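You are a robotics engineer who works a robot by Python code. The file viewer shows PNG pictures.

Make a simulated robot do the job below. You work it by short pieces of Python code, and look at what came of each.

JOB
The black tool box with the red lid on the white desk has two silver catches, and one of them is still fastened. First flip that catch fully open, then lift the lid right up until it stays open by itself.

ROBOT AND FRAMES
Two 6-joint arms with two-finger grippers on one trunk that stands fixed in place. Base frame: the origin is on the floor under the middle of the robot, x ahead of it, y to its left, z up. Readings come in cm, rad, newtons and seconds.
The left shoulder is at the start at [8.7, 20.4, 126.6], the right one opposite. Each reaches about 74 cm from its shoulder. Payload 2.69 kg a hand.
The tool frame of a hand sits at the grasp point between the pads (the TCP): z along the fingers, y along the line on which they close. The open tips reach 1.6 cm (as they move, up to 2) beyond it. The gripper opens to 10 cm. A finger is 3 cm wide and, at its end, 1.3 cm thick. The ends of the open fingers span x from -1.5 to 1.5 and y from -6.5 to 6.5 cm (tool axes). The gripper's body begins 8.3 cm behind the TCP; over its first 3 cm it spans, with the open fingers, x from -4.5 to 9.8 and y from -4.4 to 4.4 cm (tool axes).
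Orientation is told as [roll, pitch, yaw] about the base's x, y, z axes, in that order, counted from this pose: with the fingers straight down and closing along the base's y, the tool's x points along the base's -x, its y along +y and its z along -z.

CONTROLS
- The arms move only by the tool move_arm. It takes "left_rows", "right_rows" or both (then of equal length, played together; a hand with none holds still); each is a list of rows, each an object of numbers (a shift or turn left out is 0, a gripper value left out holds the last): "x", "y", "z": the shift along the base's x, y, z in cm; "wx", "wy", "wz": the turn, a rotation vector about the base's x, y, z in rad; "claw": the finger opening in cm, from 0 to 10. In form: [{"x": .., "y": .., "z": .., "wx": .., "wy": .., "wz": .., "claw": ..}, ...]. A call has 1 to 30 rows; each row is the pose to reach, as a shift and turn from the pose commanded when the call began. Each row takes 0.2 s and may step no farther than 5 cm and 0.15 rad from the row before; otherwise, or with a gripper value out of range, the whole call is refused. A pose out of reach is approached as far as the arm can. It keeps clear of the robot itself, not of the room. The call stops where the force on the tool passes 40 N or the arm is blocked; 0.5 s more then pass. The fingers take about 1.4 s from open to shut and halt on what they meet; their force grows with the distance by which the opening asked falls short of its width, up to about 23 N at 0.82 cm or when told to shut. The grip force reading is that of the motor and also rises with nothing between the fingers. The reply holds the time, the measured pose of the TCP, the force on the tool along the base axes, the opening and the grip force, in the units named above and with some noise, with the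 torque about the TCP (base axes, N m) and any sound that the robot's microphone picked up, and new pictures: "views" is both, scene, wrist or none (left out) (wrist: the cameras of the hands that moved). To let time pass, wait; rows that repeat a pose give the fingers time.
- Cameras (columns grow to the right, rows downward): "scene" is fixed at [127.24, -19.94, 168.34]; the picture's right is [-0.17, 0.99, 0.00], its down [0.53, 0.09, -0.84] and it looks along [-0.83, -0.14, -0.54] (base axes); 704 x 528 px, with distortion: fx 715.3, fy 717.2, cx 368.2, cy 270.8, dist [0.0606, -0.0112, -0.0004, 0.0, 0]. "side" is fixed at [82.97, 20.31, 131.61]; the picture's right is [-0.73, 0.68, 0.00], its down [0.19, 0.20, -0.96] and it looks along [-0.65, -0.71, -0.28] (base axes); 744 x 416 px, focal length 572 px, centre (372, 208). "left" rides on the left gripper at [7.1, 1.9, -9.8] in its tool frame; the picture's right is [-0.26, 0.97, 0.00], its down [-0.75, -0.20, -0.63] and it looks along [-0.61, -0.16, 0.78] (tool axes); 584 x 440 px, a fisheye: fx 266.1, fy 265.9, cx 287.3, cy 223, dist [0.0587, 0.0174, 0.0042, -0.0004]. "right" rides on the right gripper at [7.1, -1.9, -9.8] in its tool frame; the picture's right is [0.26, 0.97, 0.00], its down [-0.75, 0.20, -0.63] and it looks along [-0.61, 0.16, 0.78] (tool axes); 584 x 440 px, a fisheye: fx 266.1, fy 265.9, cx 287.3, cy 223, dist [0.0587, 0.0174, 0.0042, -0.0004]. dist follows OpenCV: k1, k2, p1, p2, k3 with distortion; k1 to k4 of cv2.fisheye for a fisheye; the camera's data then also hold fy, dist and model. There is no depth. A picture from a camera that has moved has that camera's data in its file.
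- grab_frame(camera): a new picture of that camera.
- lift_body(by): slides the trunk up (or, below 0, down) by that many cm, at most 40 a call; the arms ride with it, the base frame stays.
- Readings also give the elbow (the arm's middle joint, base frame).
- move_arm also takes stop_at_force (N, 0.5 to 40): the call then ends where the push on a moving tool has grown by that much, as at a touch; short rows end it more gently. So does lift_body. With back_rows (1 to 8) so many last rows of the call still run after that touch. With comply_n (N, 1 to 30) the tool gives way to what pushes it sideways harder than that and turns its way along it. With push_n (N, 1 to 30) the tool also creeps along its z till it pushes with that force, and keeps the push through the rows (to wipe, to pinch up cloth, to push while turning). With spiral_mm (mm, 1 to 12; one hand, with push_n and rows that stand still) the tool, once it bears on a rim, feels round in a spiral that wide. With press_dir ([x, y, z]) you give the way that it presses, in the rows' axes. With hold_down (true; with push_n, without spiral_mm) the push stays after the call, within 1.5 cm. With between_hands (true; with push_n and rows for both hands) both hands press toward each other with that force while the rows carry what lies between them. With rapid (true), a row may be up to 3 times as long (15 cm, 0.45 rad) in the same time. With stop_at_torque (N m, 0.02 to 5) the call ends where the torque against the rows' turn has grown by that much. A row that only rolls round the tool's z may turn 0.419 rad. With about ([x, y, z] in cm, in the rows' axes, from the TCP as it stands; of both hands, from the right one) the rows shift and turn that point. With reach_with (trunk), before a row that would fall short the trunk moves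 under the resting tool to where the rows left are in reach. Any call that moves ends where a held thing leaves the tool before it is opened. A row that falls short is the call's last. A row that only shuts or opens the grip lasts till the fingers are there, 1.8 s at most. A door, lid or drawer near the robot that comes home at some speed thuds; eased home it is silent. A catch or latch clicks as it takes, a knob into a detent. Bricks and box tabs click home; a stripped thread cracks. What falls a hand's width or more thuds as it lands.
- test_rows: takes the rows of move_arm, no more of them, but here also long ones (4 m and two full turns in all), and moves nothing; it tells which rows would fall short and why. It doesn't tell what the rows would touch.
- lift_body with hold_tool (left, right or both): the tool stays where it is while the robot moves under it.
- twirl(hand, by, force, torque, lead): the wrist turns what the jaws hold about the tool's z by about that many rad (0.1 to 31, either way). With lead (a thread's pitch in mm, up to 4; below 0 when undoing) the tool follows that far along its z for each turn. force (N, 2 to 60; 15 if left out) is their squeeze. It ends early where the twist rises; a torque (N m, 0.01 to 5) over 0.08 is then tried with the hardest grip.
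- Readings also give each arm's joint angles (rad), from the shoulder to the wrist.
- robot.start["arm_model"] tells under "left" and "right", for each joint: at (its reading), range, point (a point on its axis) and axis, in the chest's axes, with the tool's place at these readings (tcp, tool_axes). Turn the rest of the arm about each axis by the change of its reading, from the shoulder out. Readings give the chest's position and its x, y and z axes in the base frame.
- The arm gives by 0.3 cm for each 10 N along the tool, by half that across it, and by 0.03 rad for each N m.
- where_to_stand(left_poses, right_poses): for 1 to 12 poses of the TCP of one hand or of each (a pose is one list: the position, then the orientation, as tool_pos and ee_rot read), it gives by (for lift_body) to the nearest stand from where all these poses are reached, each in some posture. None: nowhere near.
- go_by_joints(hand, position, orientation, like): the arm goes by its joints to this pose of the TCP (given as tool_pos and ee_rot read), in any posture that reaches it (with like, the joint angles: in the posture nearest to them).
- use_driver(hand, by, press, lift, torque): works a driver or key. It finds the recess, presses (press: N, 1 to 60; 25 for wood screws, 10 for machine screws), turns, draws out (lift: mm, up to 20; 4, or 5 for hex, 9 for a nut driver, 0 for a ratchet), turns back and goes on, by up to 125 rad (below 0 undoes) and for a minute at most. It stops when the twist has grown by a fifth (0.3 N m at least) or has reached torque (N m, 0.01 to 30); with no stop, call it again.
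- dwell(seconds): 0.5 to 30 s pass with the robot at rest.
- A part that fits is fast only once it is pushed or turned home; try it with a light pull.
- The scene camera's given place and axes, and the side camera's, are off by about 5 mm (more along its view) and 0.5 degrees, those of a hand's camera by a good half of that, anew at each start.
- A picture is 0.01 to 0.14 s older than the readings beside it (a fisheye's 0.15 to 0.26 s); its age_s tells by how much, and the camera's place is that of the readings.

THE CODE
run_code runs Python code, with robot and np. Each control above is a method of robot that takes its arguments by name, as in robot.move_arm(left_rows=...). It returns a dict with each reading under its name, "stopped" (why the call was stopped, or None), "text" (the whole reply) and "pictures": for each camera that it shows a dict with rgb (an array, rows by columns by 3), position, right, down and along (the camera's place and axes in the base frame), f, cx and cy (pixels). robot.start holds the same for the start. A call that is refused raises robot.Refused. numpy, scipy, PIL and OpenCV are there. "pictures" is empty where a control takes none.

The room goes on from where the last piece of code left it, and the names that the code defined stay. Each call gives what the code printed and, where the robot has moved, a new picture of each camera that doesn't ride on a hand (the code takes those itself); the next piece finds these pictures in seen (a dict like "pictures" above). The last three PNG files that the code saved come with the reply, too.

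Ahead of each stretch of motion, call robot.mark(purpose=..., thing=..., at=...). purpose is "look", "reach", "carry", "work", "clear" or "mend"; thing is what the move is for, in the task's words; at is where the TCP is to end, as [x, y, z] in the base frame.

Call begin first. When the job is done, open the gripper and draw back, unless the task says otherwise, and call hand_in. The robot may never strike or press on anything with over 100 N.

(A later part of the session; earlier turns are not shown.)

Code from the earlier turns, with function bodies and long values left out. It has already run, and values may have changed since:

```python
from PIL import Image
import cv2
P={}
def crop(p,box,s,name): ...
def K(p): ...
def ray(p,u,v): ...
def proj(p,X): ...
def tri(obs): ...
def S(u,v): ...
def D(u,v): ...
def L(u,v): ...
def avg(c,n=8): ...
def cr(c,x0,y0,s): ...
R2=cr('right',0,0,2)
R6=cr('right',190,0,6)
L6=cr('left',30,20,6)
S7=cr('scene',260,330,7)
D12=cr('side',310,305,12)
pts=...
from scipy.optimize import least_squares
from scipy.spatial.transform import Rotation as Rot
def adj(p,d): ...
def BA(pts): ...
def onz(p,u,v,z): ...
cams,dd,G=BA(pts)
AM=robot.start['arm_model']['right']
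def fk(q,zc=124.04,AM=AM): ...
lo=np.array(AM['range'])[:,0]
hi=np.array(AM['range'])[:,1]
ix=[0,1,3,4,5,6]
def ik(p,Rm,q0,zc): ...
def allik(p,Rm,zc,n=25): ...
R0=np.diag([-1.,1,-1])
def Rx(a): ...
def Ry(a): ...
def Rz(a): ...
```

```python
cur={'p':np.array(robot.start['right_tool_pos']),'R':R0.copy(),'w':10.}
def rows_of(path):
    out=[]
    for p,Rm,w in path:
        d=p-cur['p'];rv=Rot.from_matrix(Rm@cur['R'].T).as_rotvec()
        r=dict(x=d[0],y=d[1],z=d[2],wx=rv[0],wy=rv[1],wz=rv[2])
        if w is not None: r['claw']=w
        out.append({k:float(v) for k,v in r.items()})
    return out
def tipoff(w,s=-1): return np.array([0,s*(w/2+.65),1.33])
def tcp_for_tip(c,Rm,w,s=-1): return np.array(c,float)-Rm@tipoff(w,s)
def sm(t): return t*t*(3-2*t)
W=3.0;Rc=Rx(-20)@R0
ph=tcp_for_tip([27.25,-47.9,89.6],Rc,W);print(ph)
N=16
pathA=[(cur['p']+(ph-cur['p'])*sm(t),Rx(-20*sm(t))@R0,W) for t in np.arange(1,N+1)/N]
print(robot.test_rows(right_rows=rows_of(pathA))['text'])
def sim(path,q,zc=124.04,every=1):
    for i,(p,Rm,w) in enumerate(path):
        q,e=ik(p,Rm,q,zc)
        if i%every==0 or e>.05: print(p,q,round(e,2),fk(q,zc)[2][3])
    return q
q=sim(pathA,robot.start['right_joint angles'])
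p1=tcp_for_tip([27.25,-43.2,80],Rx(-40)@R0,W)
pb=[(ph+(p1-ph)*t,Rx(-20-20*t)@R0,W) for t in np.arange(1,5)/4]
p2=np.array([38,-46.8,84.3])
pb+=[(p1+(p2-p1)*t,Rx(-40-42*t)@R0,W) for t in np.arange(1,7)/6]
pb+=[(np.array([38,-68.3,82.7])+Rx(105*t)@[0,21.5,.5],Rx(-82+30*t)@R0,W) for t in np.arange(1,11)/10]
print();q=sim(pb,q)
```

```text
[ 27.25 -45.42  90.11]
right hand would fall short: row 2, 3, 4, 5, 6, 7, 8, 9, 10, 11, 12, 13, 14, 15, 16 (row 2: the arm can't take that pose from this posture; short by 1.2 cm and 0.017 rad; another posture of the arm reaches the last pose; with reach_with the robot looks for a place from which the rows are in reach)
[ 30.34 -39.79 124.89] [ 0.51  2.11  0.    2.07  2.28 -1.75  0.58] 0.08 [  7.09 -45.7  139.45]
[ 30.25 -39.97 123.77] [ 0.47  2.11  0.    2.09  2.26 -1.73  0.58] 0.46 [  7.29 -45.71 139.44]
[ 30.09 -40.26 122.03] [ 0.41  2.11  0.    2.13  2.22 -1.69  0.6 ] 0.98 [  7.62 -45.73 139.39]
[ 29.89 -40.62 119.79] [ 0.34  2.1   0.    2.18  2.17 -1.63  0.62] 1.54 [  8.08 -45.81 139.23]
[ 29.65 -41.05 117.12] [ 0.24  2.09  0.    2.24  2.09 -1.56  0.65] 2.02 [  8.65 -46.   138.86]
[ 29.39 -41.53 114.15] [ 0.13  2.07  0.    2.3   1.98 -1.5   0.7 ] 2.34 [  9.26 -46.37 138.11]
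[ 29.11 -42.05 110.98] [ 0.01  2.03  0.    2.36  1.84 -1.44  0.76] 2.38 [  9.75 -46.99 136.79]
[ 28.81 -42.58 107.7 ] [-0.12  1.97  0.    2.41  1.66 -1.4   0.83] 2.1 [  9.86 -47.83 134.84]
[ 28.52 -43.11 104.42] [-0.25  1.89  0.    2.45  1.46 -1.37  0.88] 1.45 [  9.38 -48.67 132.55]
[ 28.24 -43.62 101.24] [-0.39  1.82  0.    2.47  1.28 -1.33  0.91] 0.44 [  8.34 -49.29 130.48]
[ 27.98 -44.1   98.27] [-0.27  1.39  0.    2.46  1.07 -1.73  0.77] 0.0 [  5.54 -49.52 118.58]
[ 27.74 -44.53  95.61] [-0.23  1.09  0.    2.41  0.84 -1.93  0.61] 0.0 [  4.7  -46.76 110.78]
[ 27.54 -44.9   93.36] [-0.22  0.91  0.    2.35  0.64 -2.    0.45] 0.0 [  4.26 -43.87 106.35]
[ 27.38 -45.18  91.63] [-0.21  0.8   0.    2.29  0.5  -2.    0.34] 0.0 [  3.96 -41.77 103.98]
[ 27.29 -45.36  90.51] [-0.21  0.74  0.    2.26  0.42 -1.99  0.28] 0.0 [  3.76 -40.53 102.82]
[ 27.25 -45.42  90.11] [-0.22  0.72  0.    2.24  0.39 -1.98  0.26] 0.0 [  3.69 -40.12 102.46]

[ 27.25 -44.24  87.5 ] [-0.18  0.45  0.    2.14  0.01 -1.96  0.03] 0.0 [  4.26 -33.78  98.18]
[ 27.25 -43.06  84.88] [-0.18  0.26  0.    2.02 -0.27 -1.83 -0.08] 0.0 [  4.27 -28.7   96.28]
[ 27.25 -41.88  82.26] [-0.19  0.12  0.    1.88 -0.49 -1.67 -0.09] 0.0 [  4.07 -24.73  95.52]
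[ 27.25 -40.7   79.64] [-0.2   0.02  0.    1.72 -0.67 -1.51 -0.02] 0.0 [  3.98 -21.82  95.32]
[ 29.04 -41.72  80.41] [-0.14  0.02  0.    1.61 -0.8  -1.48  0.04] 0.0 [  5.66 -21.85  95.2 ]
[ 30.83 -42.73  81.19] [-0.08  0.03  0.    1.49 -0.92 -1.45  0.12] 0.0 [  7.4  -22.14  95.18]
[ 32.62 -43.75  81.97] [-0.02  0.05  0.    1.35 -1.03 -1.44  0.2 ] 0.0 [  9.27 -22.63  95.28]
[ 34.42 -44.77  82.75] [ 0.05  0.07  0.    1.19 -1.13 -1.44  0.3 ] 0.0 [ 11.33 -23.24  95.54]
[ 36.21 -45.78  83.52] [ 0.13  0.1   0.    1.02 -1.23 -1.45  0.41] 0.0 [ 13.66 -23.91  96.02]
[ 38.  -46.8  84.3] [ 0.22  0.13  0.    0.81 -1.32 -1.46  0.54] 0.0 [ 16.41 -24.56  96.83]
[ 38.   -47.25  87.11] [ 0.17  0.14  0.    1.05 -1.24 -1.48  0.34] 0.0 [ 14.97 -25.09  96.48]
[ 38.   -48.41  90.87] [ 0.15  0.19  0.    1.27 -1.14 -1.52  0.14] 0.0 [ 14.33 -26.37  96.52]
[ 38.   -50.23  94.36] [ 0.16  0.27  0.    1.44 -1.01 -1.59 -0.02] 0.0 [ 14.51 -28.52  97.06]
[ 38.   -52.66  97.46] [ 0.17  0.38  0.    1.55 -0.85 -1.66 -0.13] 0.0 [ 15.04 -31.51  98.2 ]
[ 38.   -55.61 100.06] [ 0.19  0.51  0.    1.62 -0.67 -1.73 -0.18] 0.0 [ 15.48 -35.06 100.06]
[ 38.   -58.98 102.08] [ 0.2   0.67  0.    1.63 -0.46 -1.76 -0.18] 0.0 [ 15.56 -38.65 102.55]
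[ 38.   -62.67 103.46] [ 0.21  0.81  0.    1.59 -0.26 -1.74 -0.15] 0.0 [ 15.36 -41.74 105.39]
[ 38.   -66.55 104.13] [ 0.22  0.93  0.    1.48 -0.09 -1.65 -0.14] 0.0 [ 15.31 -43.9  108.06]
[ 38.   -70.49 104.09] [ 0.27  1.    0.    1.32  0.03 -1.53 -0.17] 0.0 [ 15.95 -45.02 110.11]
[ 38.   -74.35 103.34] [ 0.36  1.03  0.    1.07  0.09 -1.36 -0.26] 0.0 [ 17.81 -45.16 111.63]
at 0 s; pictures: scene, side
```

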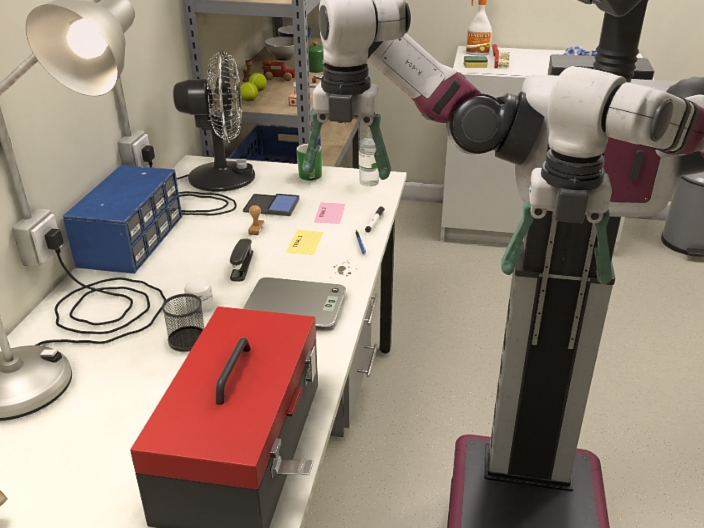

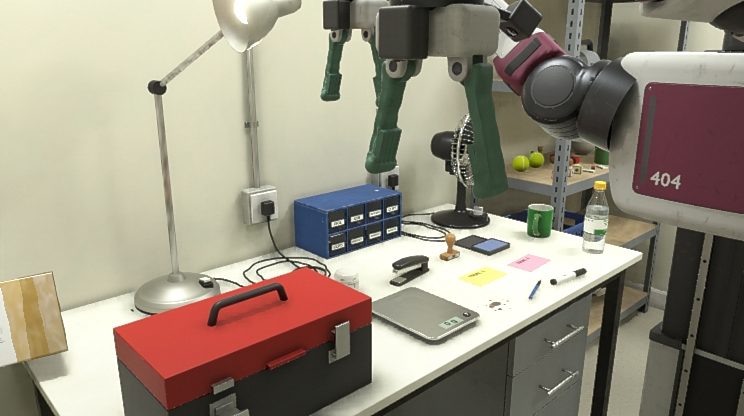

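```python
qb=np.array([-0.22,0.72,0,2.24,0.39,-1.98,0.26])
for zc in [124.04,128]:
 for tilt in [15,20,25,30]:
  for pit in [0,-5]:
    o=[]
    for z in [96,92,89,86.3]:
        Rm=Rx(-tilt)@Ry(pit)@R0
        q,e=ik(tcp_for_tip([27.25,-48.1,z],Rm,W),Rm,qb,zc);o.append((round(q[5],2),round(e,2)))
    print(zc,tilt,pit,[(float(a),float(b)) for a,b in o])
Rm=Rx(-20)@Ry(-8)@R0;pp=np.array([27.0,-44.0,95.5])
qh,e=ik(pp,Rm,qb,124.04);print(qh,e)
q0=np.array(robot.start['right_joint angles'])
for t in np.linspace(0,1,11):
    a,b,J=fk(q0+(qh-q0)*t);print(a,b[:,2],J[3],J[5])
def eul(Rm): return Rot.from_matrix(Rm@R0.T).as_euler('xyz')
ps=[(tcp_for_tip([27.25,-48.1,86.3],Rc,W),Rc),(tcp_for_tip([27.25,-43.2,79],Rx(-30)@R0,W),Rx(-30)@R0),(np.array([38,-46.8,83.3]),Rx(-85)@R0),(np.array([38,-74,103.3]),Rx(-35)@R0)]
print(robot.where_to_stand(right_poses=[[*map(float,p),*map(float,eul(Rm))] for p,Rm in ps])['text'])
```

```text
124.04 15 0 [(-1.6, 0.0), (-1.84, 0.0), (-1.87, 0.0), (-1.84, 0.0)]
124.04 15 -5 [(-1.18, 0.09), (-1.67, 0.0), (-1.73, 0.0), (-1.71, 0.0)]
124.04 20 0 [(-1.92, 0.0), (-2.0, 0.0), (-1.96, 0.0), (-1.89, 0.0)]
124.04 20 -5 [(-1.72, 0.0), (-1.86, 0.0), (-1.84, 0.0), (-1.77, 0.0)]
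124.04 25 0 [(-2.01, 0.84), (-2.01, 0.91), (-1.99, 0.0), (-1.9, 0.0)]
124.04 25 -5 [(-2.01, 0.0), (-1.97, 0.0), (-1.88, 0.0), (-1.79, 0.0)]
124.04 30 0 [(-2.01, 2.06), (-2.01, 1.23), (-1.98, 0.0), (-1.87, 0.0)]
124.04 30 -5 [(-2.01, 1.12), (-2.0, 0.0), (-1.88, 0.0), (-1.76, 0.0)]
128 15 0 [(-1.84, 0.0), (-1.86, 0.0), (-1.81, 0.0), (-1.74, 0.0)]
128 15 -5 [(-1.67, 0.0), (-1.73, 0.0), (-1.69, 0.0), (-1.63, 0.0)]
128 20 0 [(-2.0, 0.0), (-1.94, 0.0), (-1.85, 0.0), (-1.76, 0.0)]
128 20 -5 [(-1.86, 0.0), (-1.82, 0.0), (-1.74, 0.0), (-1.65, 0.0)]
128 25 0 [(-2.01, 0.92), (-1.96, 0.0), (-1.85, 0.0), (-1.74, 0.0)]
128 25 -5 [(-1.97, 0.0), (-1.85, 0.0), (-1.74, 0.0), (-1.64, 0.0)]
128 30 0 [(-2.01, 1.25), (-1.94, 0.0), (-1.81, 0.0), (-1.7, 0.0)]
128 30 -5 [(-2.0, 0.0), (-1.84, 0.0), (-1.71, 0.0), (-1.6, 0.0)]
[-0.36  1.03  0.    2.51  0.61 -1.85  0.57] 4.755373844165769e-10
[ 30.34 -39.56 125.24] [-0. -0. -1.] [  6.33 -44.21 141.56] [ 30.36 -39.55 145.74]
[ 31.35 -41.71 121.42] [-0.04 -0.07 -1.  ] [  8.1  -45.99 138.95] [ 32.18 -40.33 141.86]
[ 32.09 -43.39 117.59] [-0.06 -0.13 -0.99] [  9.41 -47.48 135.94] [ 33.38 -40.81 137.88]
[ 32.56 -44.58 113.8 ] [-0.07 -0.17 -0.98] [ 10.2  -48.65 132.63] [ 33.96 -41.   133.94]
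[ 32.72 -45.31 110.14] [-0.06 -0.21 -0.98] [ 10.45 -49.46 129.13] [ 33.94 -40.93 130.13]
[ 32.58 -45.63 106.7 ] [-0.04 -0.24 -0.97] [ 10.15 -49.9  125.52] [ 33.35 -40.64 126.57]
[ 32.11 -45.6  103.57] [-0.01 -0.27 -0.96] [  9.3  -49.92 121.93] [ 32.26 -40.16 123.33]
[ 31.32 -45.32 100.83] [ 0.03 -0.28 -0.96] [  7.95 -49.52 118.46] [ 30.73 -39.53 120.48]
[ 30.21 -44.89  98.54] [ 0.07 -0.3  -0.95] [  6.15 -48.69 115.21] [ 28.81 -38.79 118.06]
[ 28.78 -44.42  96.76] [ 0.11 -0.32 -0.94] [  3.97 -47.41 112.27] [ 26.6  -37.96 116.09]
[ 27.  -44.   95.5] [ 0.14 -0.34 -0.93] [  1.49 -45.71 109.71] [ 24.15 -37.06 114.58]
by: 0.0
at 0 s; pictures: scene, side
```

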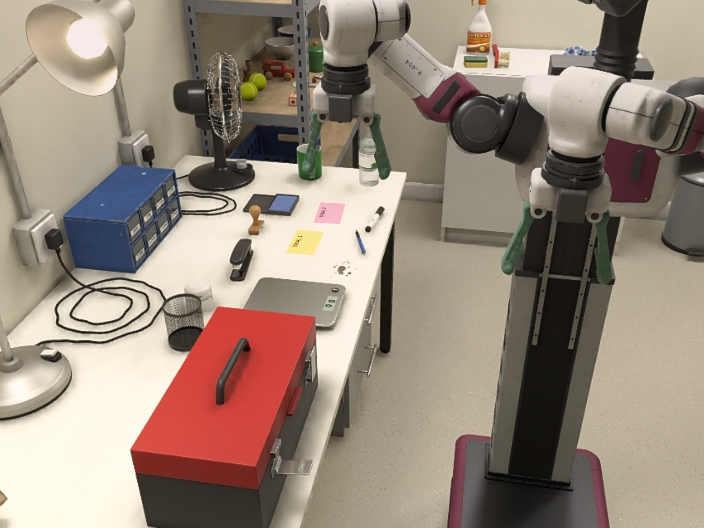

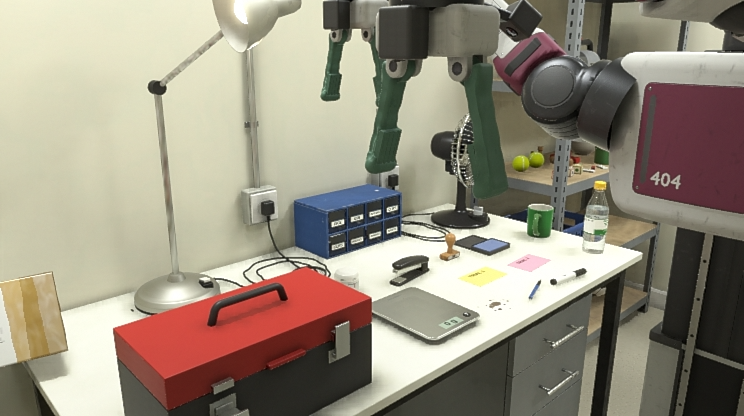

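```python
Rc=Rx(-14)@R0;pp=np.array([28.0,-45.7,94.0])
qh,e=ik(pp,Rc,qb,124.04);print(qh,e)
assert e<0.05 and qh[3]<2.46 and qh[5]>-1.95
robot.mark(purpose='reach',thing='fastened silver catch',at=pp.tolist())
r=robot.go_by_joints(hand='right',position=pp.tolist(),orientation=eul(Rc).tolist(),like=qh.tolist())
print(r['text'])
cur['p']=pp.copy();cur['R']=Rc.copy()
P['r1']=avg('right');crop(P['r1'],(0,0,584,440),2,'a.png')
```

```text
[-0.27  1.13  0.    2.32  0.88 -1.8   0.56] 3.232763782302628e-14
t: 2.3
left_tool_pos: [48.93, -9.48, 122.26]
left_ee_rot: [-0.002, -0.001, 0.0]
left_ft_force: [-1.2, -0.3, -0.3]
left_ft_torque: [0.02, -0.02, -0.01]
left_grip_width: 9.99
left_grasp_force: 0.0
left_joint angles: [2.011, -0.072, 0.0, 0.098, -2.672, 1.93, -2.592]
left_elbow: [31.9, 6.05, 137.05]
right_tool_pos: [28.02, -45.69, 93.98]
right_ee_rot: [-0.246, -0.003, -0.001]
right_ft_force: [-0.6, -0.7, -1.1]
right_ft_torque: [-0.01, -0.01, -0.05]
right_grip_width: 9.98
right_grasp_force: 0.0
right_joint angles: [-0.265, 1.124, 0.0, 2.325, 0.867, -1.801, 0.559]
right_elbow: [4.05, -47.36, 111.6]
trunk travel left (down, up): [-79.8, 14.2]
chest position: [0.03, 0.02, 124.05]
chest axes: [[1.0, -0.0001, 0.0], [0.0001, 1.0, 0.0002], [0.0, -0.0002, 1.0]]
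at 2 s; pictures: scene, side, a.png
```

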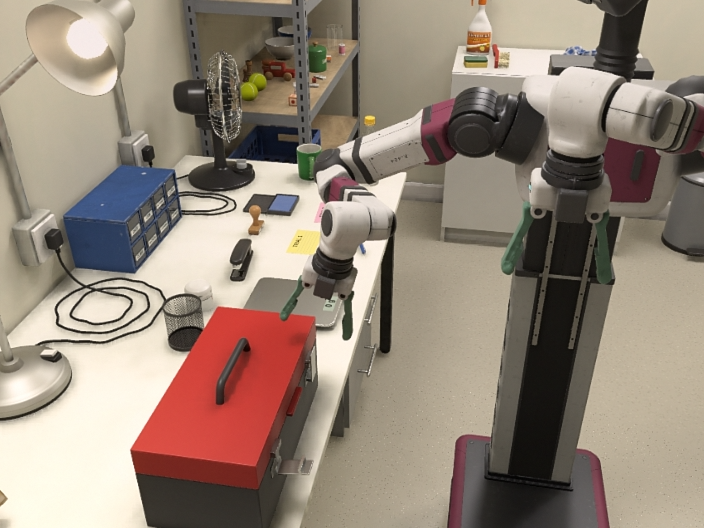

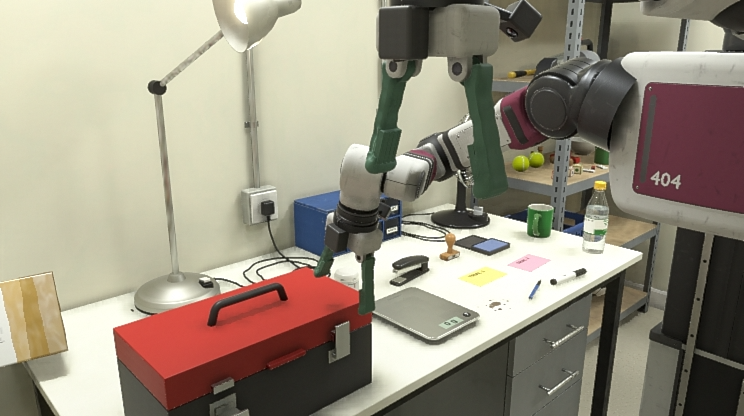

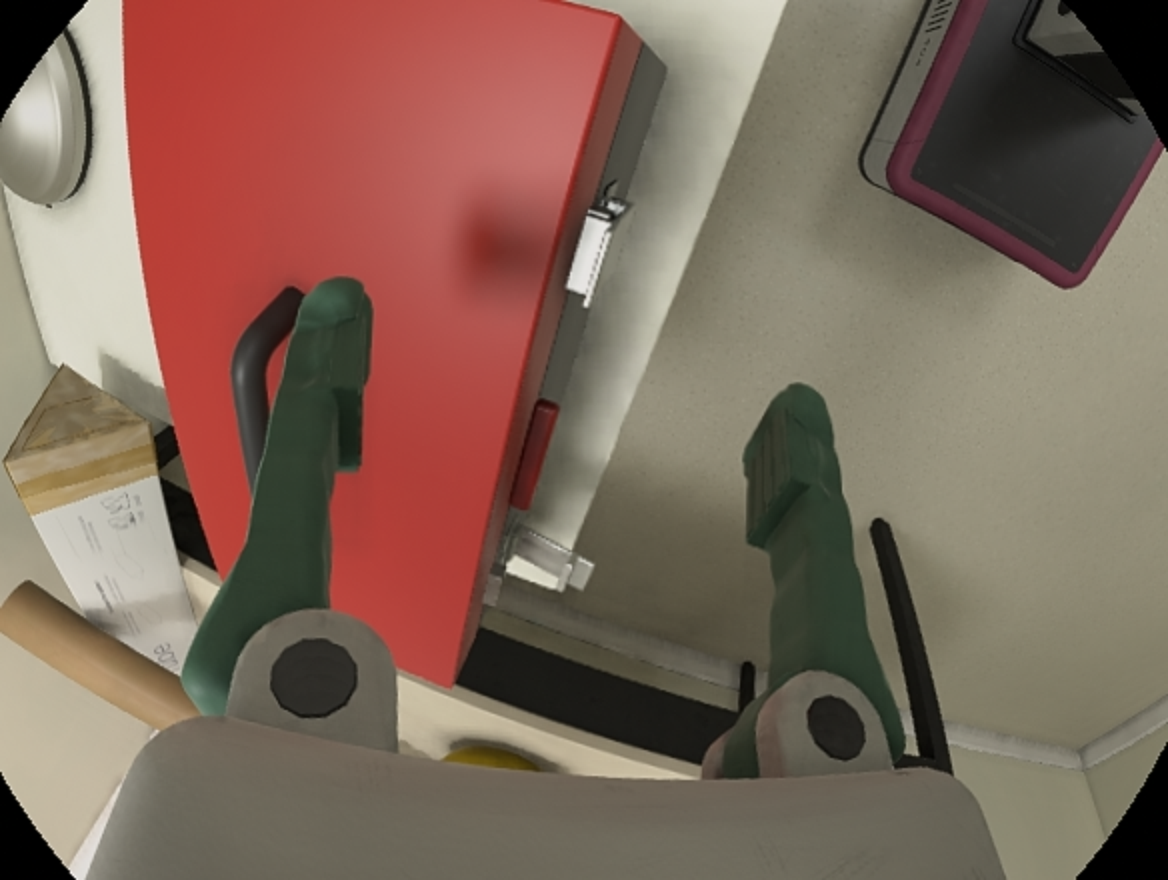

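```python
crop(P['r1'],(265,80,335,165),12,'a.png')
crop(P['r1'],(215,190,315,350),7,'b.png')
print(P['r1']['position'])
for k in G: print(k,G[k],proj(P['r1'],G[k])[0]*2+.5)
P['sc1']=avg('scene');P['sd1']=avg('side')
crop(P['sc1'],(270,260,370,390),8,'c.png')
```

```text
[ 20.84 -45.25 103.85]
top front +x [ 57.44 -48.72  87.95] [450.1  689.06]
top back +x [ 57.51 -68.09  88.08] [225.53 583.15]
top front -x [ 19.38 -48.96  87.51] [604.2  24.9]
top back -x [ 19.37 -68.44  87.67] [125.96 -24.05]
seam front +x [ 57.41 -48.88  83.  ] [472.84 633.83]
seam back +x [ 57.3  -68.37  82.59] [263.5  533.24]
seam front -x [ 19.56 -48.92  82.55] [630.21  49.88]
bottom front -x [ 19.41 -49.04  70.15] [660.86  69.79]
handle foot +x [ 45.47 -58.55  87.99] [311.37 531.75]
handle foot -x [ 31.45 -58.67  87.92] [292.08 305.52]
catch top -x [ 25.67 -47.62  85.65] [600.86 229.08]
catch top +x [ 28.86 -47.45  85.86] [579.72 312.99]
catch bot +x [ 28.76 -47.56  79.63] [608.86 264.17]
catch bot -x [ 25.57 -47.75  79.34] [626.35 197.81]
tab top +x [ 41.85 -47.71  83.91] [520.82 513.3 ]
tab top -x [ 34.87 -47.74  83.48] [552.05 406.97]
open tip +x [ 50.82 -42.66  80.23] [580.09 588.3 ]
open tip -x [ 47.93 -42.7   80.18] [591.05 563.2 ]
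open base +x [ 51.05 -47.85  79.68] [513.43 558.81]
desk corner [ 64.93 -43.82  70.37] [555.44 589.37]
at 2 s; pictures: a.png, b.png, c.png
```

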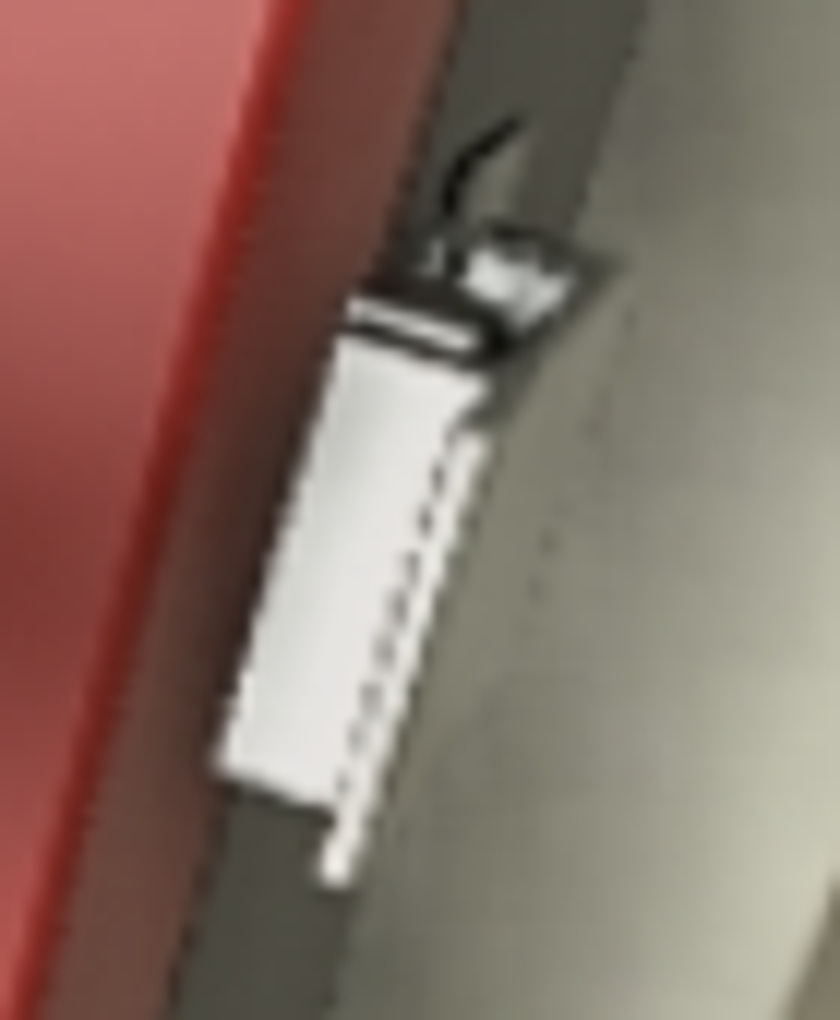

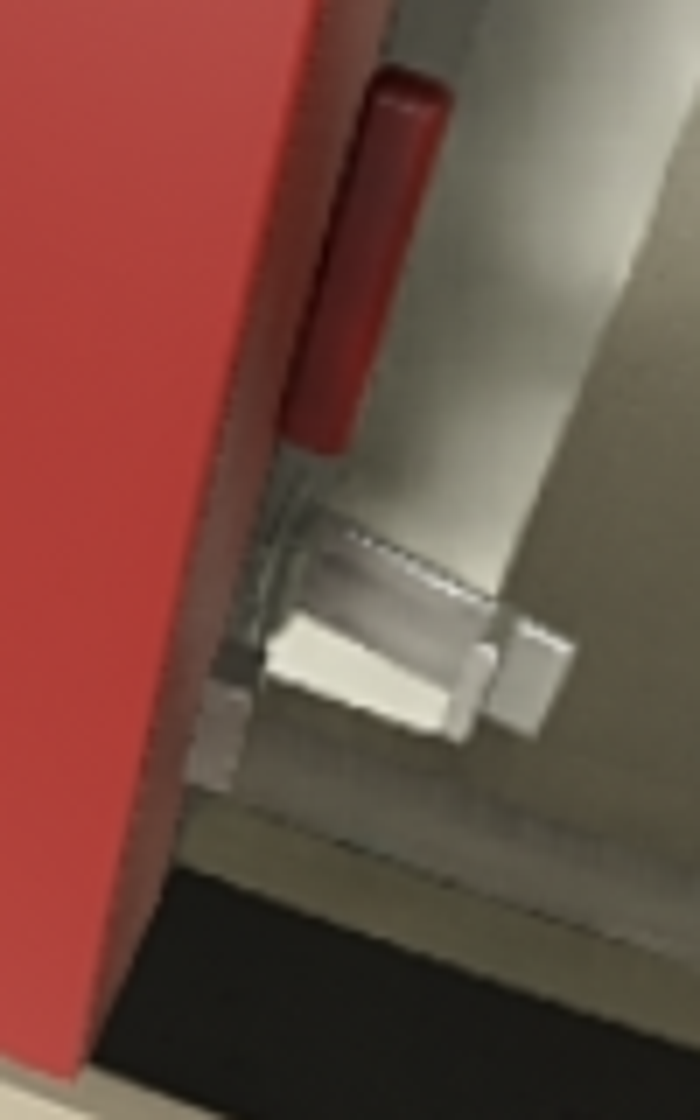

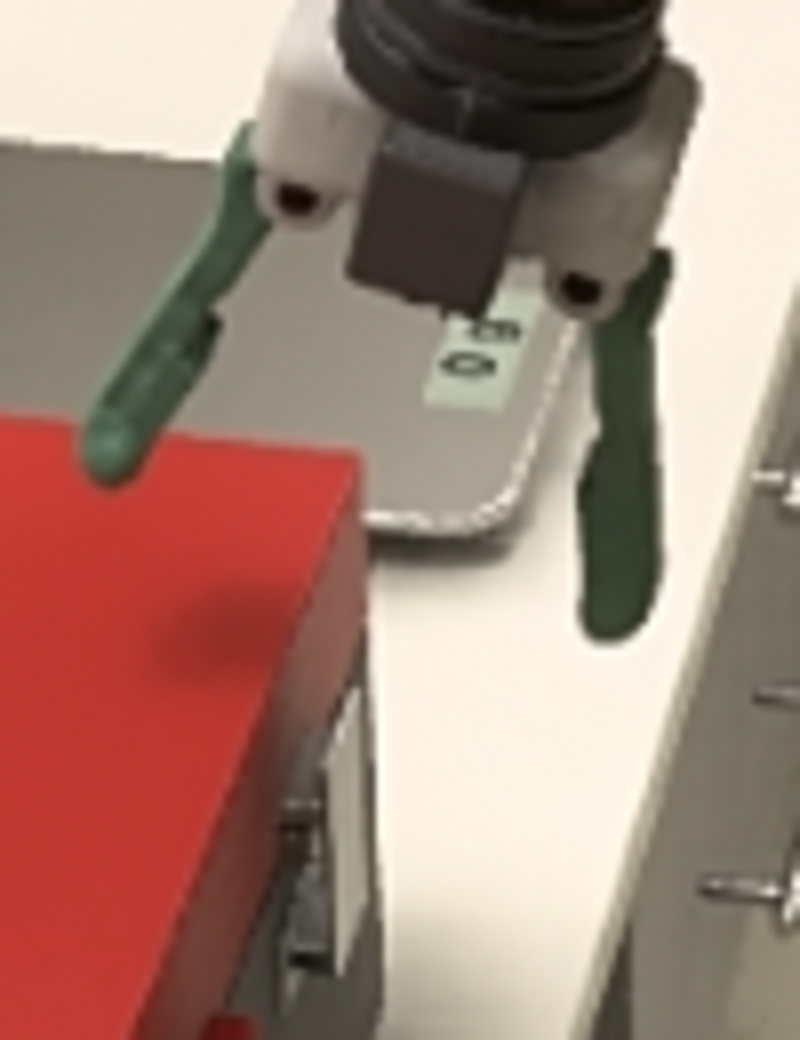

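```python
A2=cr('r1',0,0,2);A12=cr('r1',265,80,12);A7=cr('r1',215,190,7);S8=cr('sc1',270,260,8)
names=['cx','fy','yaw','hl','dep','zt','zs','zd','co','cw','cy','czt','czb','th','ty','tz','oy','oz']
x0=np.array([38.4,-48.9,0,19,19.4,87.8,82.8,70.2,11.1,1.5,1.35,85.75,79.5,3.5,1.2,83.6,6.1,80.2])
def model(m):
    d={'top front +x':[m['hl'],0,m['zt']],'top back +x':[m['hl'],-m['dep'],m['zt']],'top front -x':[-m['hl'],0,m['zt']],'top back -x':[-m['hl'],-m['dep'],m['zt']],
    'seam front +x':[m['hl'],0,m['zs']],'seam back +x':[m['hl'],-m['dep'],m['zs']],'seam front -x':[-m['hl'],0,m['zs']],'bottom front -x':[-m['hl'],0,m['zd']],
    'catch top -x':[-m['co']-m['cw'],m['cy'],m['czt']],'catch top +x':[-m['co']+m['cw'],m['cy'],m['czt']],'catch bot -x':[-m['co']-m['cw'],m['cy'],m['czb']],'catch bot +x':[-m['co']+m['cw'],m['cy'],m['czb']],
    'tab top +x':[m['th'],m['ty'],m['tz']],'tab top -x':[-m['th'],m['ty'],m['tz']],'open tip +x':[m['co']+m['cw'],m['oy'],m['oz']],'open tip -x':[m['co']-m['cw'],m['oy'],m['oz']]}
    return {k:Rz(m['yaw'])@np.array(v)+[m['cx'],m['fy'],0] for k,v in d.items()}
obs={k:list(v) for k,v in pts.items()}
for k,o in {'top front +x':A7(76,1082),'seam front +x':A7(176,862),'top front -x':A2(620,15),'seam front -x':A2(643,42),'bottom front -x':A2(667,67),'catch top -x':A12(490,437),'catch top +x':A12(348,889),'catch bot -x':A12(630,258),'tab top -x':A7(452,108),'tab top +x':A7(342,462),'open tip +x':A7(533,739),'open tip -x':A7(577,643)}.items(): obs[k].append(o)
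fixed=[(np.array([28.02,-45.69,93.98])+Rc@[-0.85,-5.8,0.95],S8(110,452)),(np.array([28.02,-45.69,93.98])+Rc@[-0.85,5.8,0.95],S8(611,608))]
def camid(p):
    if p.get('model')=='radial': return 0
    if p.get('model')!='fisheye': return 1
    return 2 if p is P['left'] or p.get('left') else 3
def adjc(p,d):
    B=np.stack([p['right'],p['down'],p['along']],1)
    return adj(p,np.r_[B@d[:3],B@d[3:]])
def fit():
    def res(x):
        c=x[:24].reshape(4,6);M=model(dict(zip(names,x[24:])));r=[]
        for i in range(4):
            s=1 if i<2 else .55
            r+=list(c[i,:3]/(np.array([.3,.3,.5])*s))+list(c[i,3:]/(.006*s))
        for k in M:
            for p,u,v in obs[k]: r+=list((proj(adjc(p,c[camid(p)]),M[k])[0]-[u,v])/.5)
        for X,(p,u,v) in fixed: r+=list((proj(adjc(p,c[camid(p)]),X)[0]-[u,v])/(.7 if camid(p)<2 else 1.5))
        return np.array(r)
    s=least_squares(res,np.r_[np.zeros(24),x0],loss='soft_l1')
    sd=np.sqrt(np.diag(np.linalg.inv(s.jac.T@s.jac)))
    print({n:(round(float(a),2),round(float(b),2)) for n,a,b in zip(names,s.x[24:],sd[24:])},np.sqrt(np.mean(s.fun**2)))
    print(s.x[:24].reshape(4,6)*[1,1,1,57,57,57]);print(s.fun[-2*len(fixed):])
    return s.x[:24].reshape(4,6),dict(zip(names,s.x[24:]))
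CC,m=fit()
def cal(p): return adjc(p,CC[camid(p)])
for k,v in model(m).items(): print(k,v)
for s in [-1,1]: print(proj(cal(P['r1']),np.array([28.02,-45.69,93.98])+Rc@[0.85,s*5.8,0.95])*2+.5)
for uv in [(460,428),(320,880)]: print('inner top edge',onz(cal(P['r1']),*A12(*uv)[1:],m['czt']))
for uv in [(305,20),(175,480),(40,990)]: print('lid edge',onz(cal(P['r1']),*A12(*uv)[1:],m['zt']))
```

```text
{'cx': (38.11, 0.14), 'fy': (-48.4, 0.1), 'yaw': (-0.01, 0.16), 'hl': (18.93, 0.07), 'dep': (19.42, 0.09), 'zt': (87.89, 0.14), 'zs': (82.76, 0.17), 'zd': (70.56, 0.2), 'co': (11.04, 0.04), 'cw': (1.48, 0.02), 'cy': (1.35, 0.04), 'czt': (86.0, 0.14), 'czb': (79.86, 0.15), 'th': (3.44, 0.04), 'ty': (1.19, 0.05), 'tz': (83.86, 0.14), 'oy': (6.16, 0.06), 'oz': (80.34, 0.16)} 1.3694090917278012
[[-0.05  0.2  -0.46  0.38  0.24 -0.12]
 [ 0.29  0.1   0.52  0.06  0.09  0.06]
 [ 0.09 -0.06 -0.28  0.3   0.02  0.35]
 [ 0.01  0.06  0.1   0.02  0.32  0.24]]
[0.28 0.16 0.57 0.05]
top front +x [ 57.03 -48.41  87.89]
top back +x [ 57.03 -67.82  87.89]
top front -x [ 19.18 -48.4   87.89]
top back -x [ 19.17 -67.81  87.89]
seam front +x [ 57.03 -48.41  82.76]
seam back +x [ 57.03 -67.82  82.76]
seam front -x [ 19.18 -48.4   82.76]
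bottom front -x [ 19.18 -48.4   70.56]
catch top -x [ 25.59 -47.05  86.  ]
catch top +x [ 28.54 -47.05  86.  ]
catch bot -x [ 25.59 -47.05  79.86]
catch bot +x [ 28.54 -47.05  79.86]
tab top +x [ 41.55 -47.21  83.86]
tab top -x [ 34.66 -47.21  83.86]
open tip +x [ 50.62 -42.25  80.34]
open tip -x [ 47.67 -42.25  80.34]
[[340.59 324.98]]
[[797.68 428.04]]
inner top edge [ 25.62 -47.22  86.  ]
inner top edge [ 28.53 -47.24  86.  ]
lid edge [ 23.4  -48.31  87.89]
lid edge [ 25.86 -48.34  87.89]
lid edge [ 28.91 -48.35  87.89]
at 2 s; pictures: none, as the robot has not moved
```

```python
from scipy.spatial.transform import Slerp
def brief(r):
    print('stopped',r['stopped'])
    print('\n'.join(l for l in r['text'].split('\n') if not l.startswith(('left_','chest axes','trunk travel'))))
def go(path,**kw):
    r=robot.move_arm(right_rows=rows_of(path),**kw);brief(r)
    if r['stopped'] is None and 'comply_n' not in kw and 'push_n' not in kw:
        cur['p']=path[-1][0].copy();cur['R']=path[-1][1].copy()
    else:
        cur['p']=np.array(r['right_tool_pos']);cur['R']=Rot.from_euler('xyz',r['right_ee_rot']).as_matrix()@R0
    return r
def line(p,Rm,w,n,p0=None,Ra=None):
    p0=cur['p'] if p0 is None else p0;Ra=cur['R'] if Ra is None else Ra
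    s=Slerp([0,1],Rot.from_matrix([Ra,Rm]))
    return [(p0+(np.array(p)-p0)*t,s(t).as_matrix(),w) for t in np.arange(1,n+1)/n]
ph=tcp_for_tip([27.07,-47.6,89.1],Rc,W);print(ph)
path=line(ph,Rc,W,6)
t=robot.test_rows(right_rows=rows_of(path))['text'];print(t)
robot.mark(purpose='reach',thing='fastened silver catch',at=ph.tolist())
r=go(path)
P['r2']=avg('right');crop(P['r2'],(200,70,400,270),5,'a.png')
P['sc2']=avg('scene');P['sd2']=avg('side')
crop(P['sc2'],(285,290,355,390),10,'b.png');crop(P['sd2'],(310,270,390,370),10,'c.png')
```

```text
[ 27.07 -45.19  89.87]
every row is in reach
stopped None
t: 4.0
right_tool_pos: [27.16, -45.26, 89.9]
right_ee_rot: [-0.245, 0.004, 0.003]
right_ft_force: [0.4, -0.1, 0.0]
right_ft_torque: [-0.02, 0.01, -0.05]
right_grip_width: 3.02
right_grasp_force: 0.0
right_joint angles: [-0.262, 0.871, 0.0, 2.251, 0.637, -1.869, 0.38]
right_elbow: [2.89, -43.3, 105.81]
right joints allow a turn about the tool's z of: [2.618, -3.316]
chest position: [0.04, 0.01, 124.05]
at 4 s; pictures: scene, side, a.png, b.png, c.png
```

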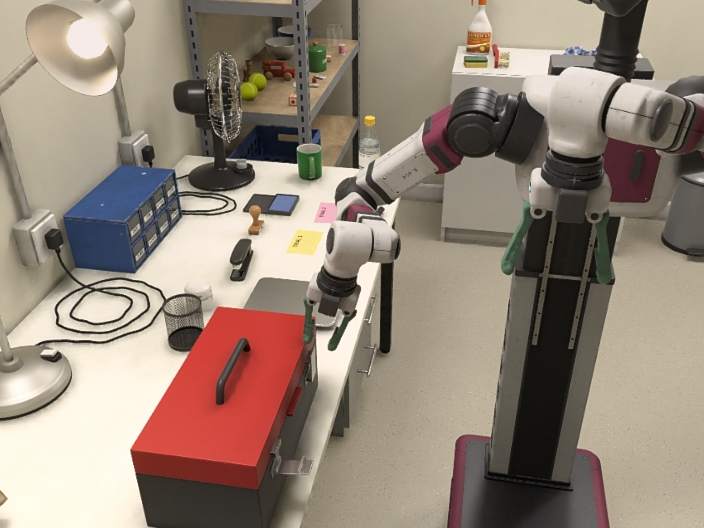

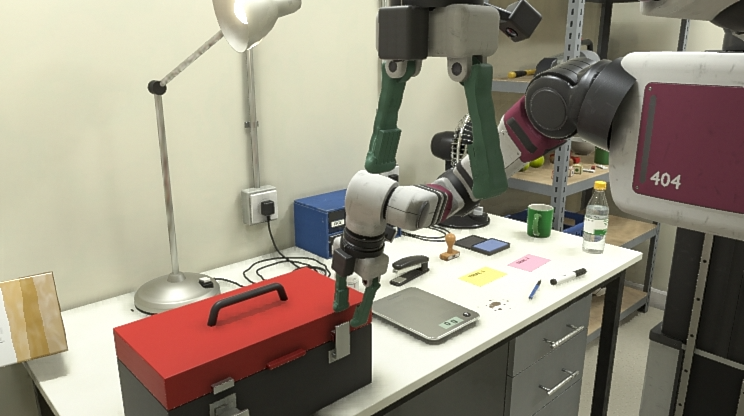

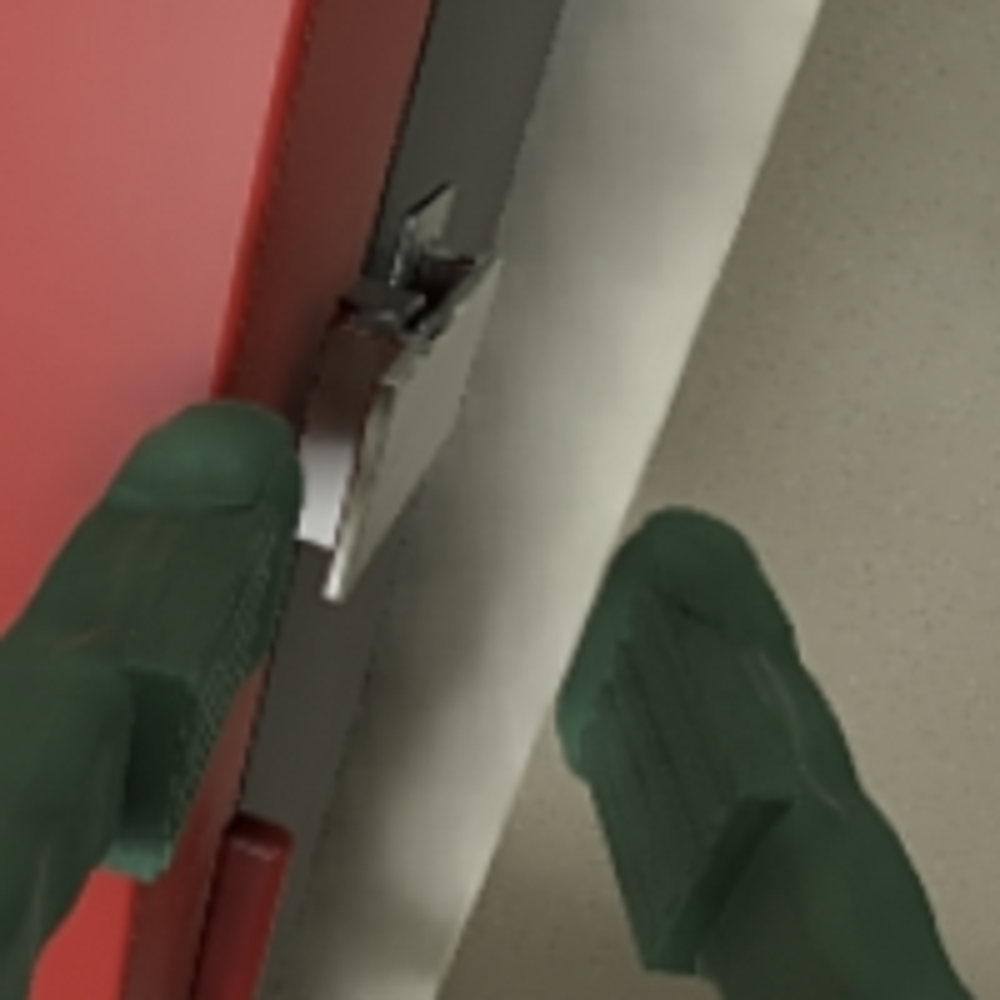

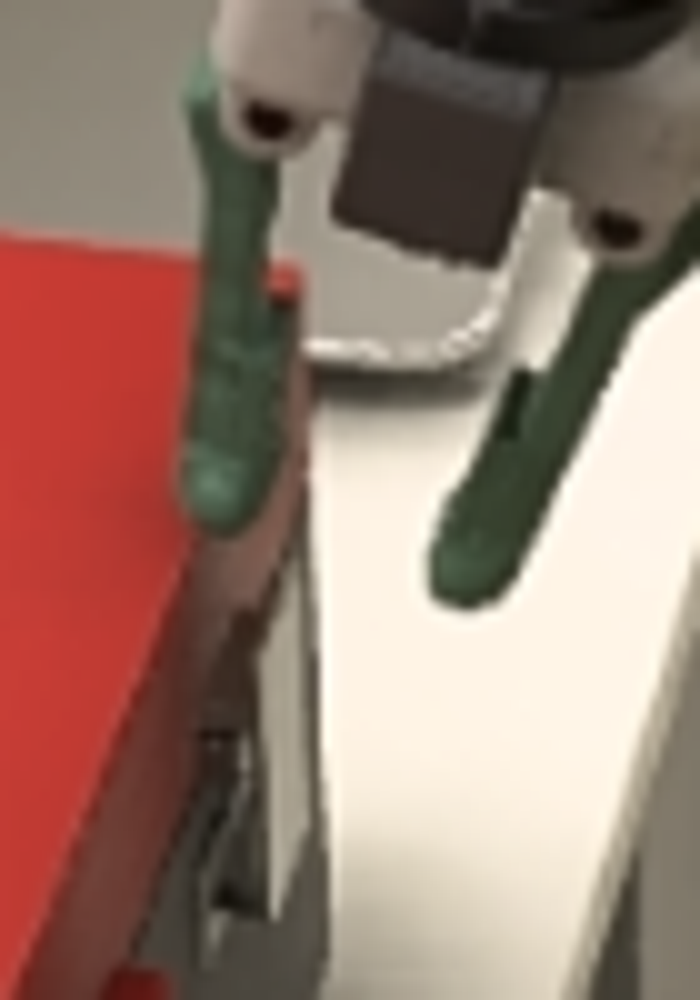

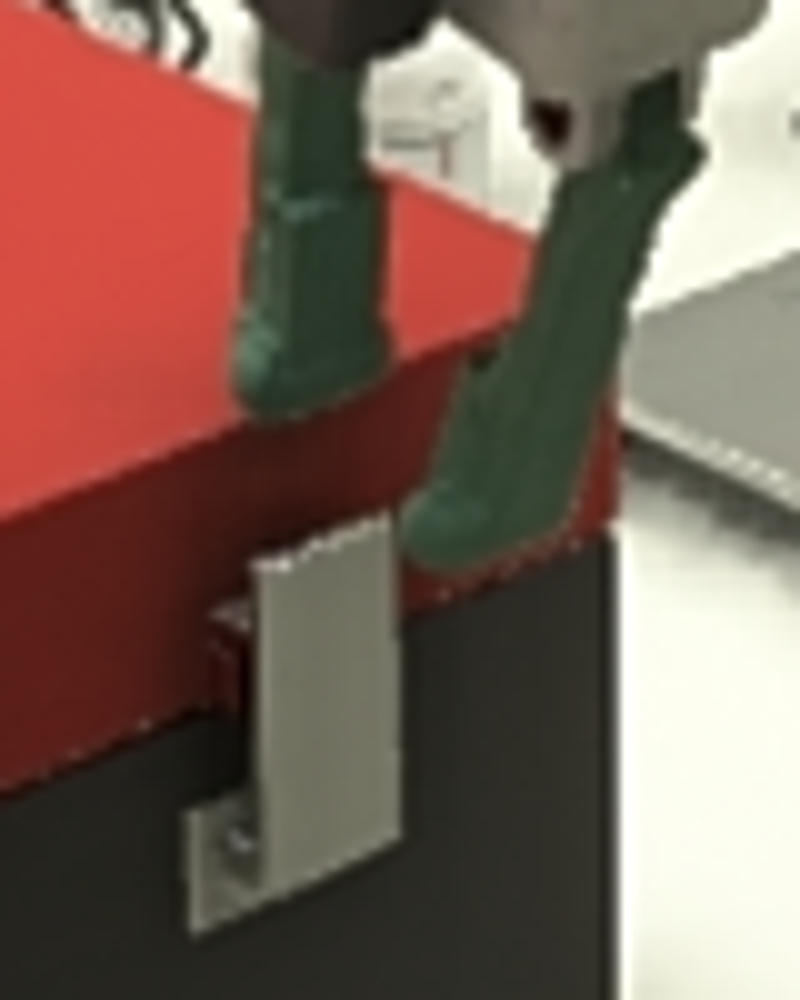

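```python
B5=cr('r2',200,70,5);S10=cr('sc2',285,290,10);D10=cr('sd2',310,270,10)
for k,o in {'catch top -x':B5(397,386),'catch top +x':B5(341,603),'catch bot -x':B5(501,258),'tab top -x':B5(291,851)}.items(): obs[k].append(o)
CC,m=fit()
def ctri(o): return tri([(cal(p),u,v) for p,u,v in o])
tp=np.array(r['right_tool_pos'])
for nm,o in [('inner +x sphere',[S10(215,497),D10(272,382)]),('outer +x sphere',[S10(465,572),D10(441,530)])]:
    X,e=ctri(o);print(nm,X,e,Rc.T@(X-tp))
def ony(p,u,v,val,ax):
    o,d=ray(cal(p),u,v);return (o+d*(val-o[ax])/d[ax])
for nm,o in [('inner -x',B5(222,478)),('outer -x',B5(681,581))]:
    X=ony(*o,tp[0]-.85,0);print(nm,X,Rc.T@(X-tp))
for uv in [(303,10),(222,385),(130,900)]: print('lid edge',ony(*B5(*uv),m['zt'],2))
for uv in [(381,384),(324,598)]: print('inner top edge',ony(*B5(*uv),m['czt'],2))
def overlay(key,box,s,Xs,name):
    im=np.array(Image.fromarray(P[key]['rgb']).crop(box).resize(((box[2]-box[0])*s,(box[3]-box[1])*s),Image.BICUBIC))
    for u,v in proj(cal(P[key]),np.array(Xs)): cv2.circle(im,(int((u+.5-box[0])*s),int((v+.5-box[1])*s)),1,(255,255,0),-1)
    Image.fromarray(im).save(name)
def ring(c,rad,p):
    d=c-p['position'];d/=np.linalg.norm(d);a=np.cross(d,[0,1,0.1]);a/=np.linalg.norm(a);b=np.cross(d,a)
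    return [c+rad*(a*np.cos(t)+b*np.sin(t)) for t in np.linspace(0,6.28,40)]
for key,box,s,nm in [('r2',(200,70,400,270),5,'a.png'),('sc2',(285,290,355,390),10,'b.png')]:
    Xs=sum([ring(tp+Rc@(tipoff(3.02,sg)+[xx,0,0]),.65,P[key]) for sg in [-1,1] for xx in [-.85,.85]],[])+list(model(m).values())
    overlay(key,box,s,Xs,nm)
```

```text
{'cx': (38.19, 0.14), 'fy': (-48.39, 0.1), 'yaw': (-0.13, 0.16), 'hl': (18.9, 0.06), 'dep': (19.39, 0.09), 'zt': (87.97, 0.14), 'zs': (82.85, 0.17), 'zd': (70.66, 0.2), 'co': (11.01, 0.04), 'cw': (1.48, 0.03), 'cy': (1.41, 0.04), 'czt': (86.13, 0.14), 'czb': (79.99, 0.15), 'th': (3.43, 0.05), 'ty': (1.2, 0.05), 'tz': (83.92, 0.15), 'oy': (6.16, 0.06), 'oz': (80.42, 0.16)} 1.5295062840124645
[[-0.15  0.16 -0.51  0.37  0.31 -0.04]
 [ 0.2   0.06  0.5   0.06  0.13  0.11]
 [ 0.08 -0.04 -0.28  0.21  0.01  0.37]
 [-0.02  0.07  0.12 -0.1   0.27  0.44]]
[0.05 0.3  0.37 0.05]
inner +x sphere [ 27.42 -48.04  88.73] [0.01, 0.01] [-0.26 -2.41  1.81]
outer +x sphere [ 27.76 -43.35  87.9 ] [0.01, 0.01] [-0.6   2.34  1.48]
inner -x [ 26.31 -48.    88.46] [ 0.85 -2.31  2.06]
outer -x [ 26.31 -43.3   87.24] [0.85 2.54 2.1 ]
lid edge [ 21.82 -48.32  87.97]
lid edge [ 25.57 -48.33  87.97]
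lid edge [ 33.   -48.37  87.97]
inner top edge [ 25.8  -47.09  86.13]
inner top edge [ 28.71 -47.11  86.13]
at 4 s; pictures: a.png, b.png
```

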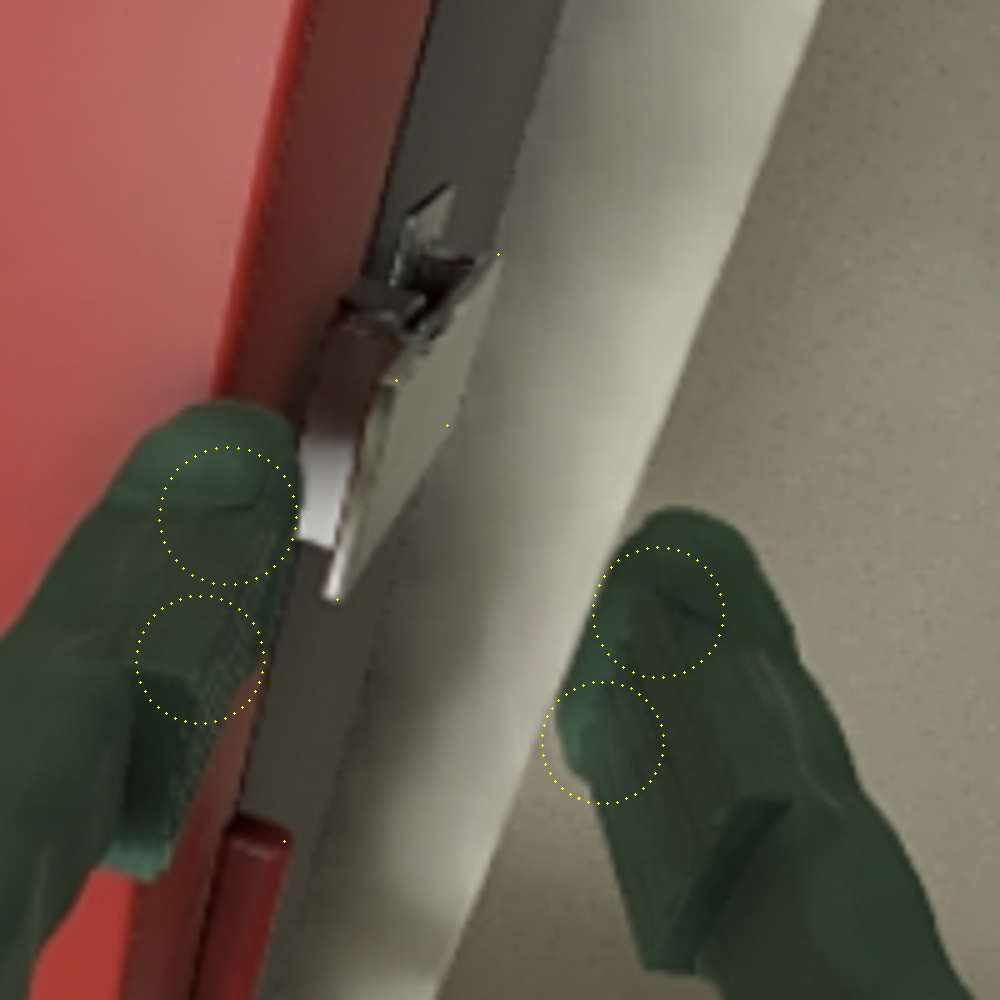

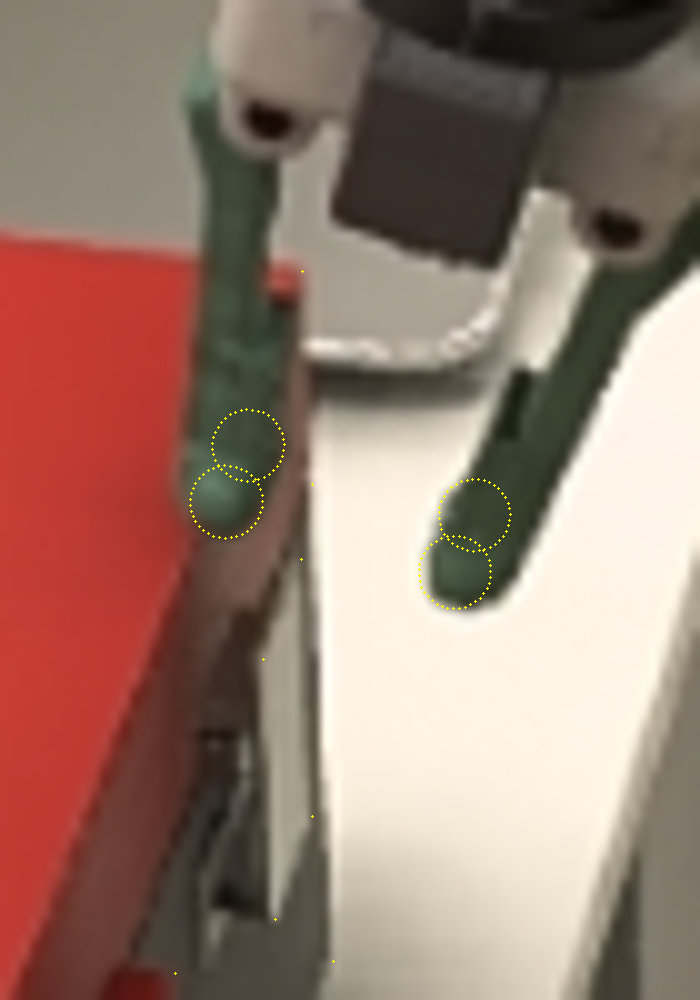

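```python
def tipoff(w,s=-1): return np.array([0,s*(w/2+.85),1.45])
pa=tcp_for_tip([27.15,-47.56,88.5],Rc,W);pb_=tcp_for_tip([27.15,-47.57,87.2],Rc,W);pc=tcp_for_tip([27.15,-47.6,86.2],Rc,W)
path=[(pa,Rc,None)]+line(pb_,Rc,None,3,p0=pa)+line(pc,Rc,None,6,p0=pb_)
robot.mark(purpose='reach',thing='fastened silver catch',at=pc.tolist())
r=go(path,stop_at_force=3.5)
def tipnow(w=W,s=-1): return np.array(r['right_tool_pos'])+Rot.from_euler('xyz',r['right_ee_rot']).as_matrix()@R0@tipoff(w,s)
print(tipnow())
P['r3']=avg('right');crop(P['r3'],(200,70,400,270),5,'a.png')
P['sc3']=avg('scene');P['sd3']=avg('side')
crop(P['sc3'],(285,300,355,400),10,'b.png');crop(P['sd3'],(310,280,390,380),10,'c.png')
```

```text
stopped stopped in row 4 (right hand): the force on the tool changed by as much as was asked; the commanded pose now lies on the row's line, as far along as the tool got
t: 5.3
right_tool_pos: [27.2, -45.16, 88.86]
right_ee_rot: [-0.245, 0.004, 0.003]
right_ft_force: [-0.1, 0.6, -0.6]
right_ft_torque: [-0.02, 0.02, 0.01]
right_grip_width: 3.02
right_grasp_force: 0.1
right_joint angles: [-0.248, 0.81, 0.0, 2.224, 0.579, -1.88, 0.333]
right_elbow: [3.17, -41.97, 104.39]
right joints allow a turn about the tool's z of: [2.618, -3.316]
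chest position: [0.05, -0.01, 124.05]
stopped in row 4 (right hand): the force on the tool changed by as much as was asked; the commanded pose now lies on the row's line, as far along as the tool got
[ 27.2  -47.79  88.02]
at 5 s; pictures: scene, side, a.png, b.png, c.png
```

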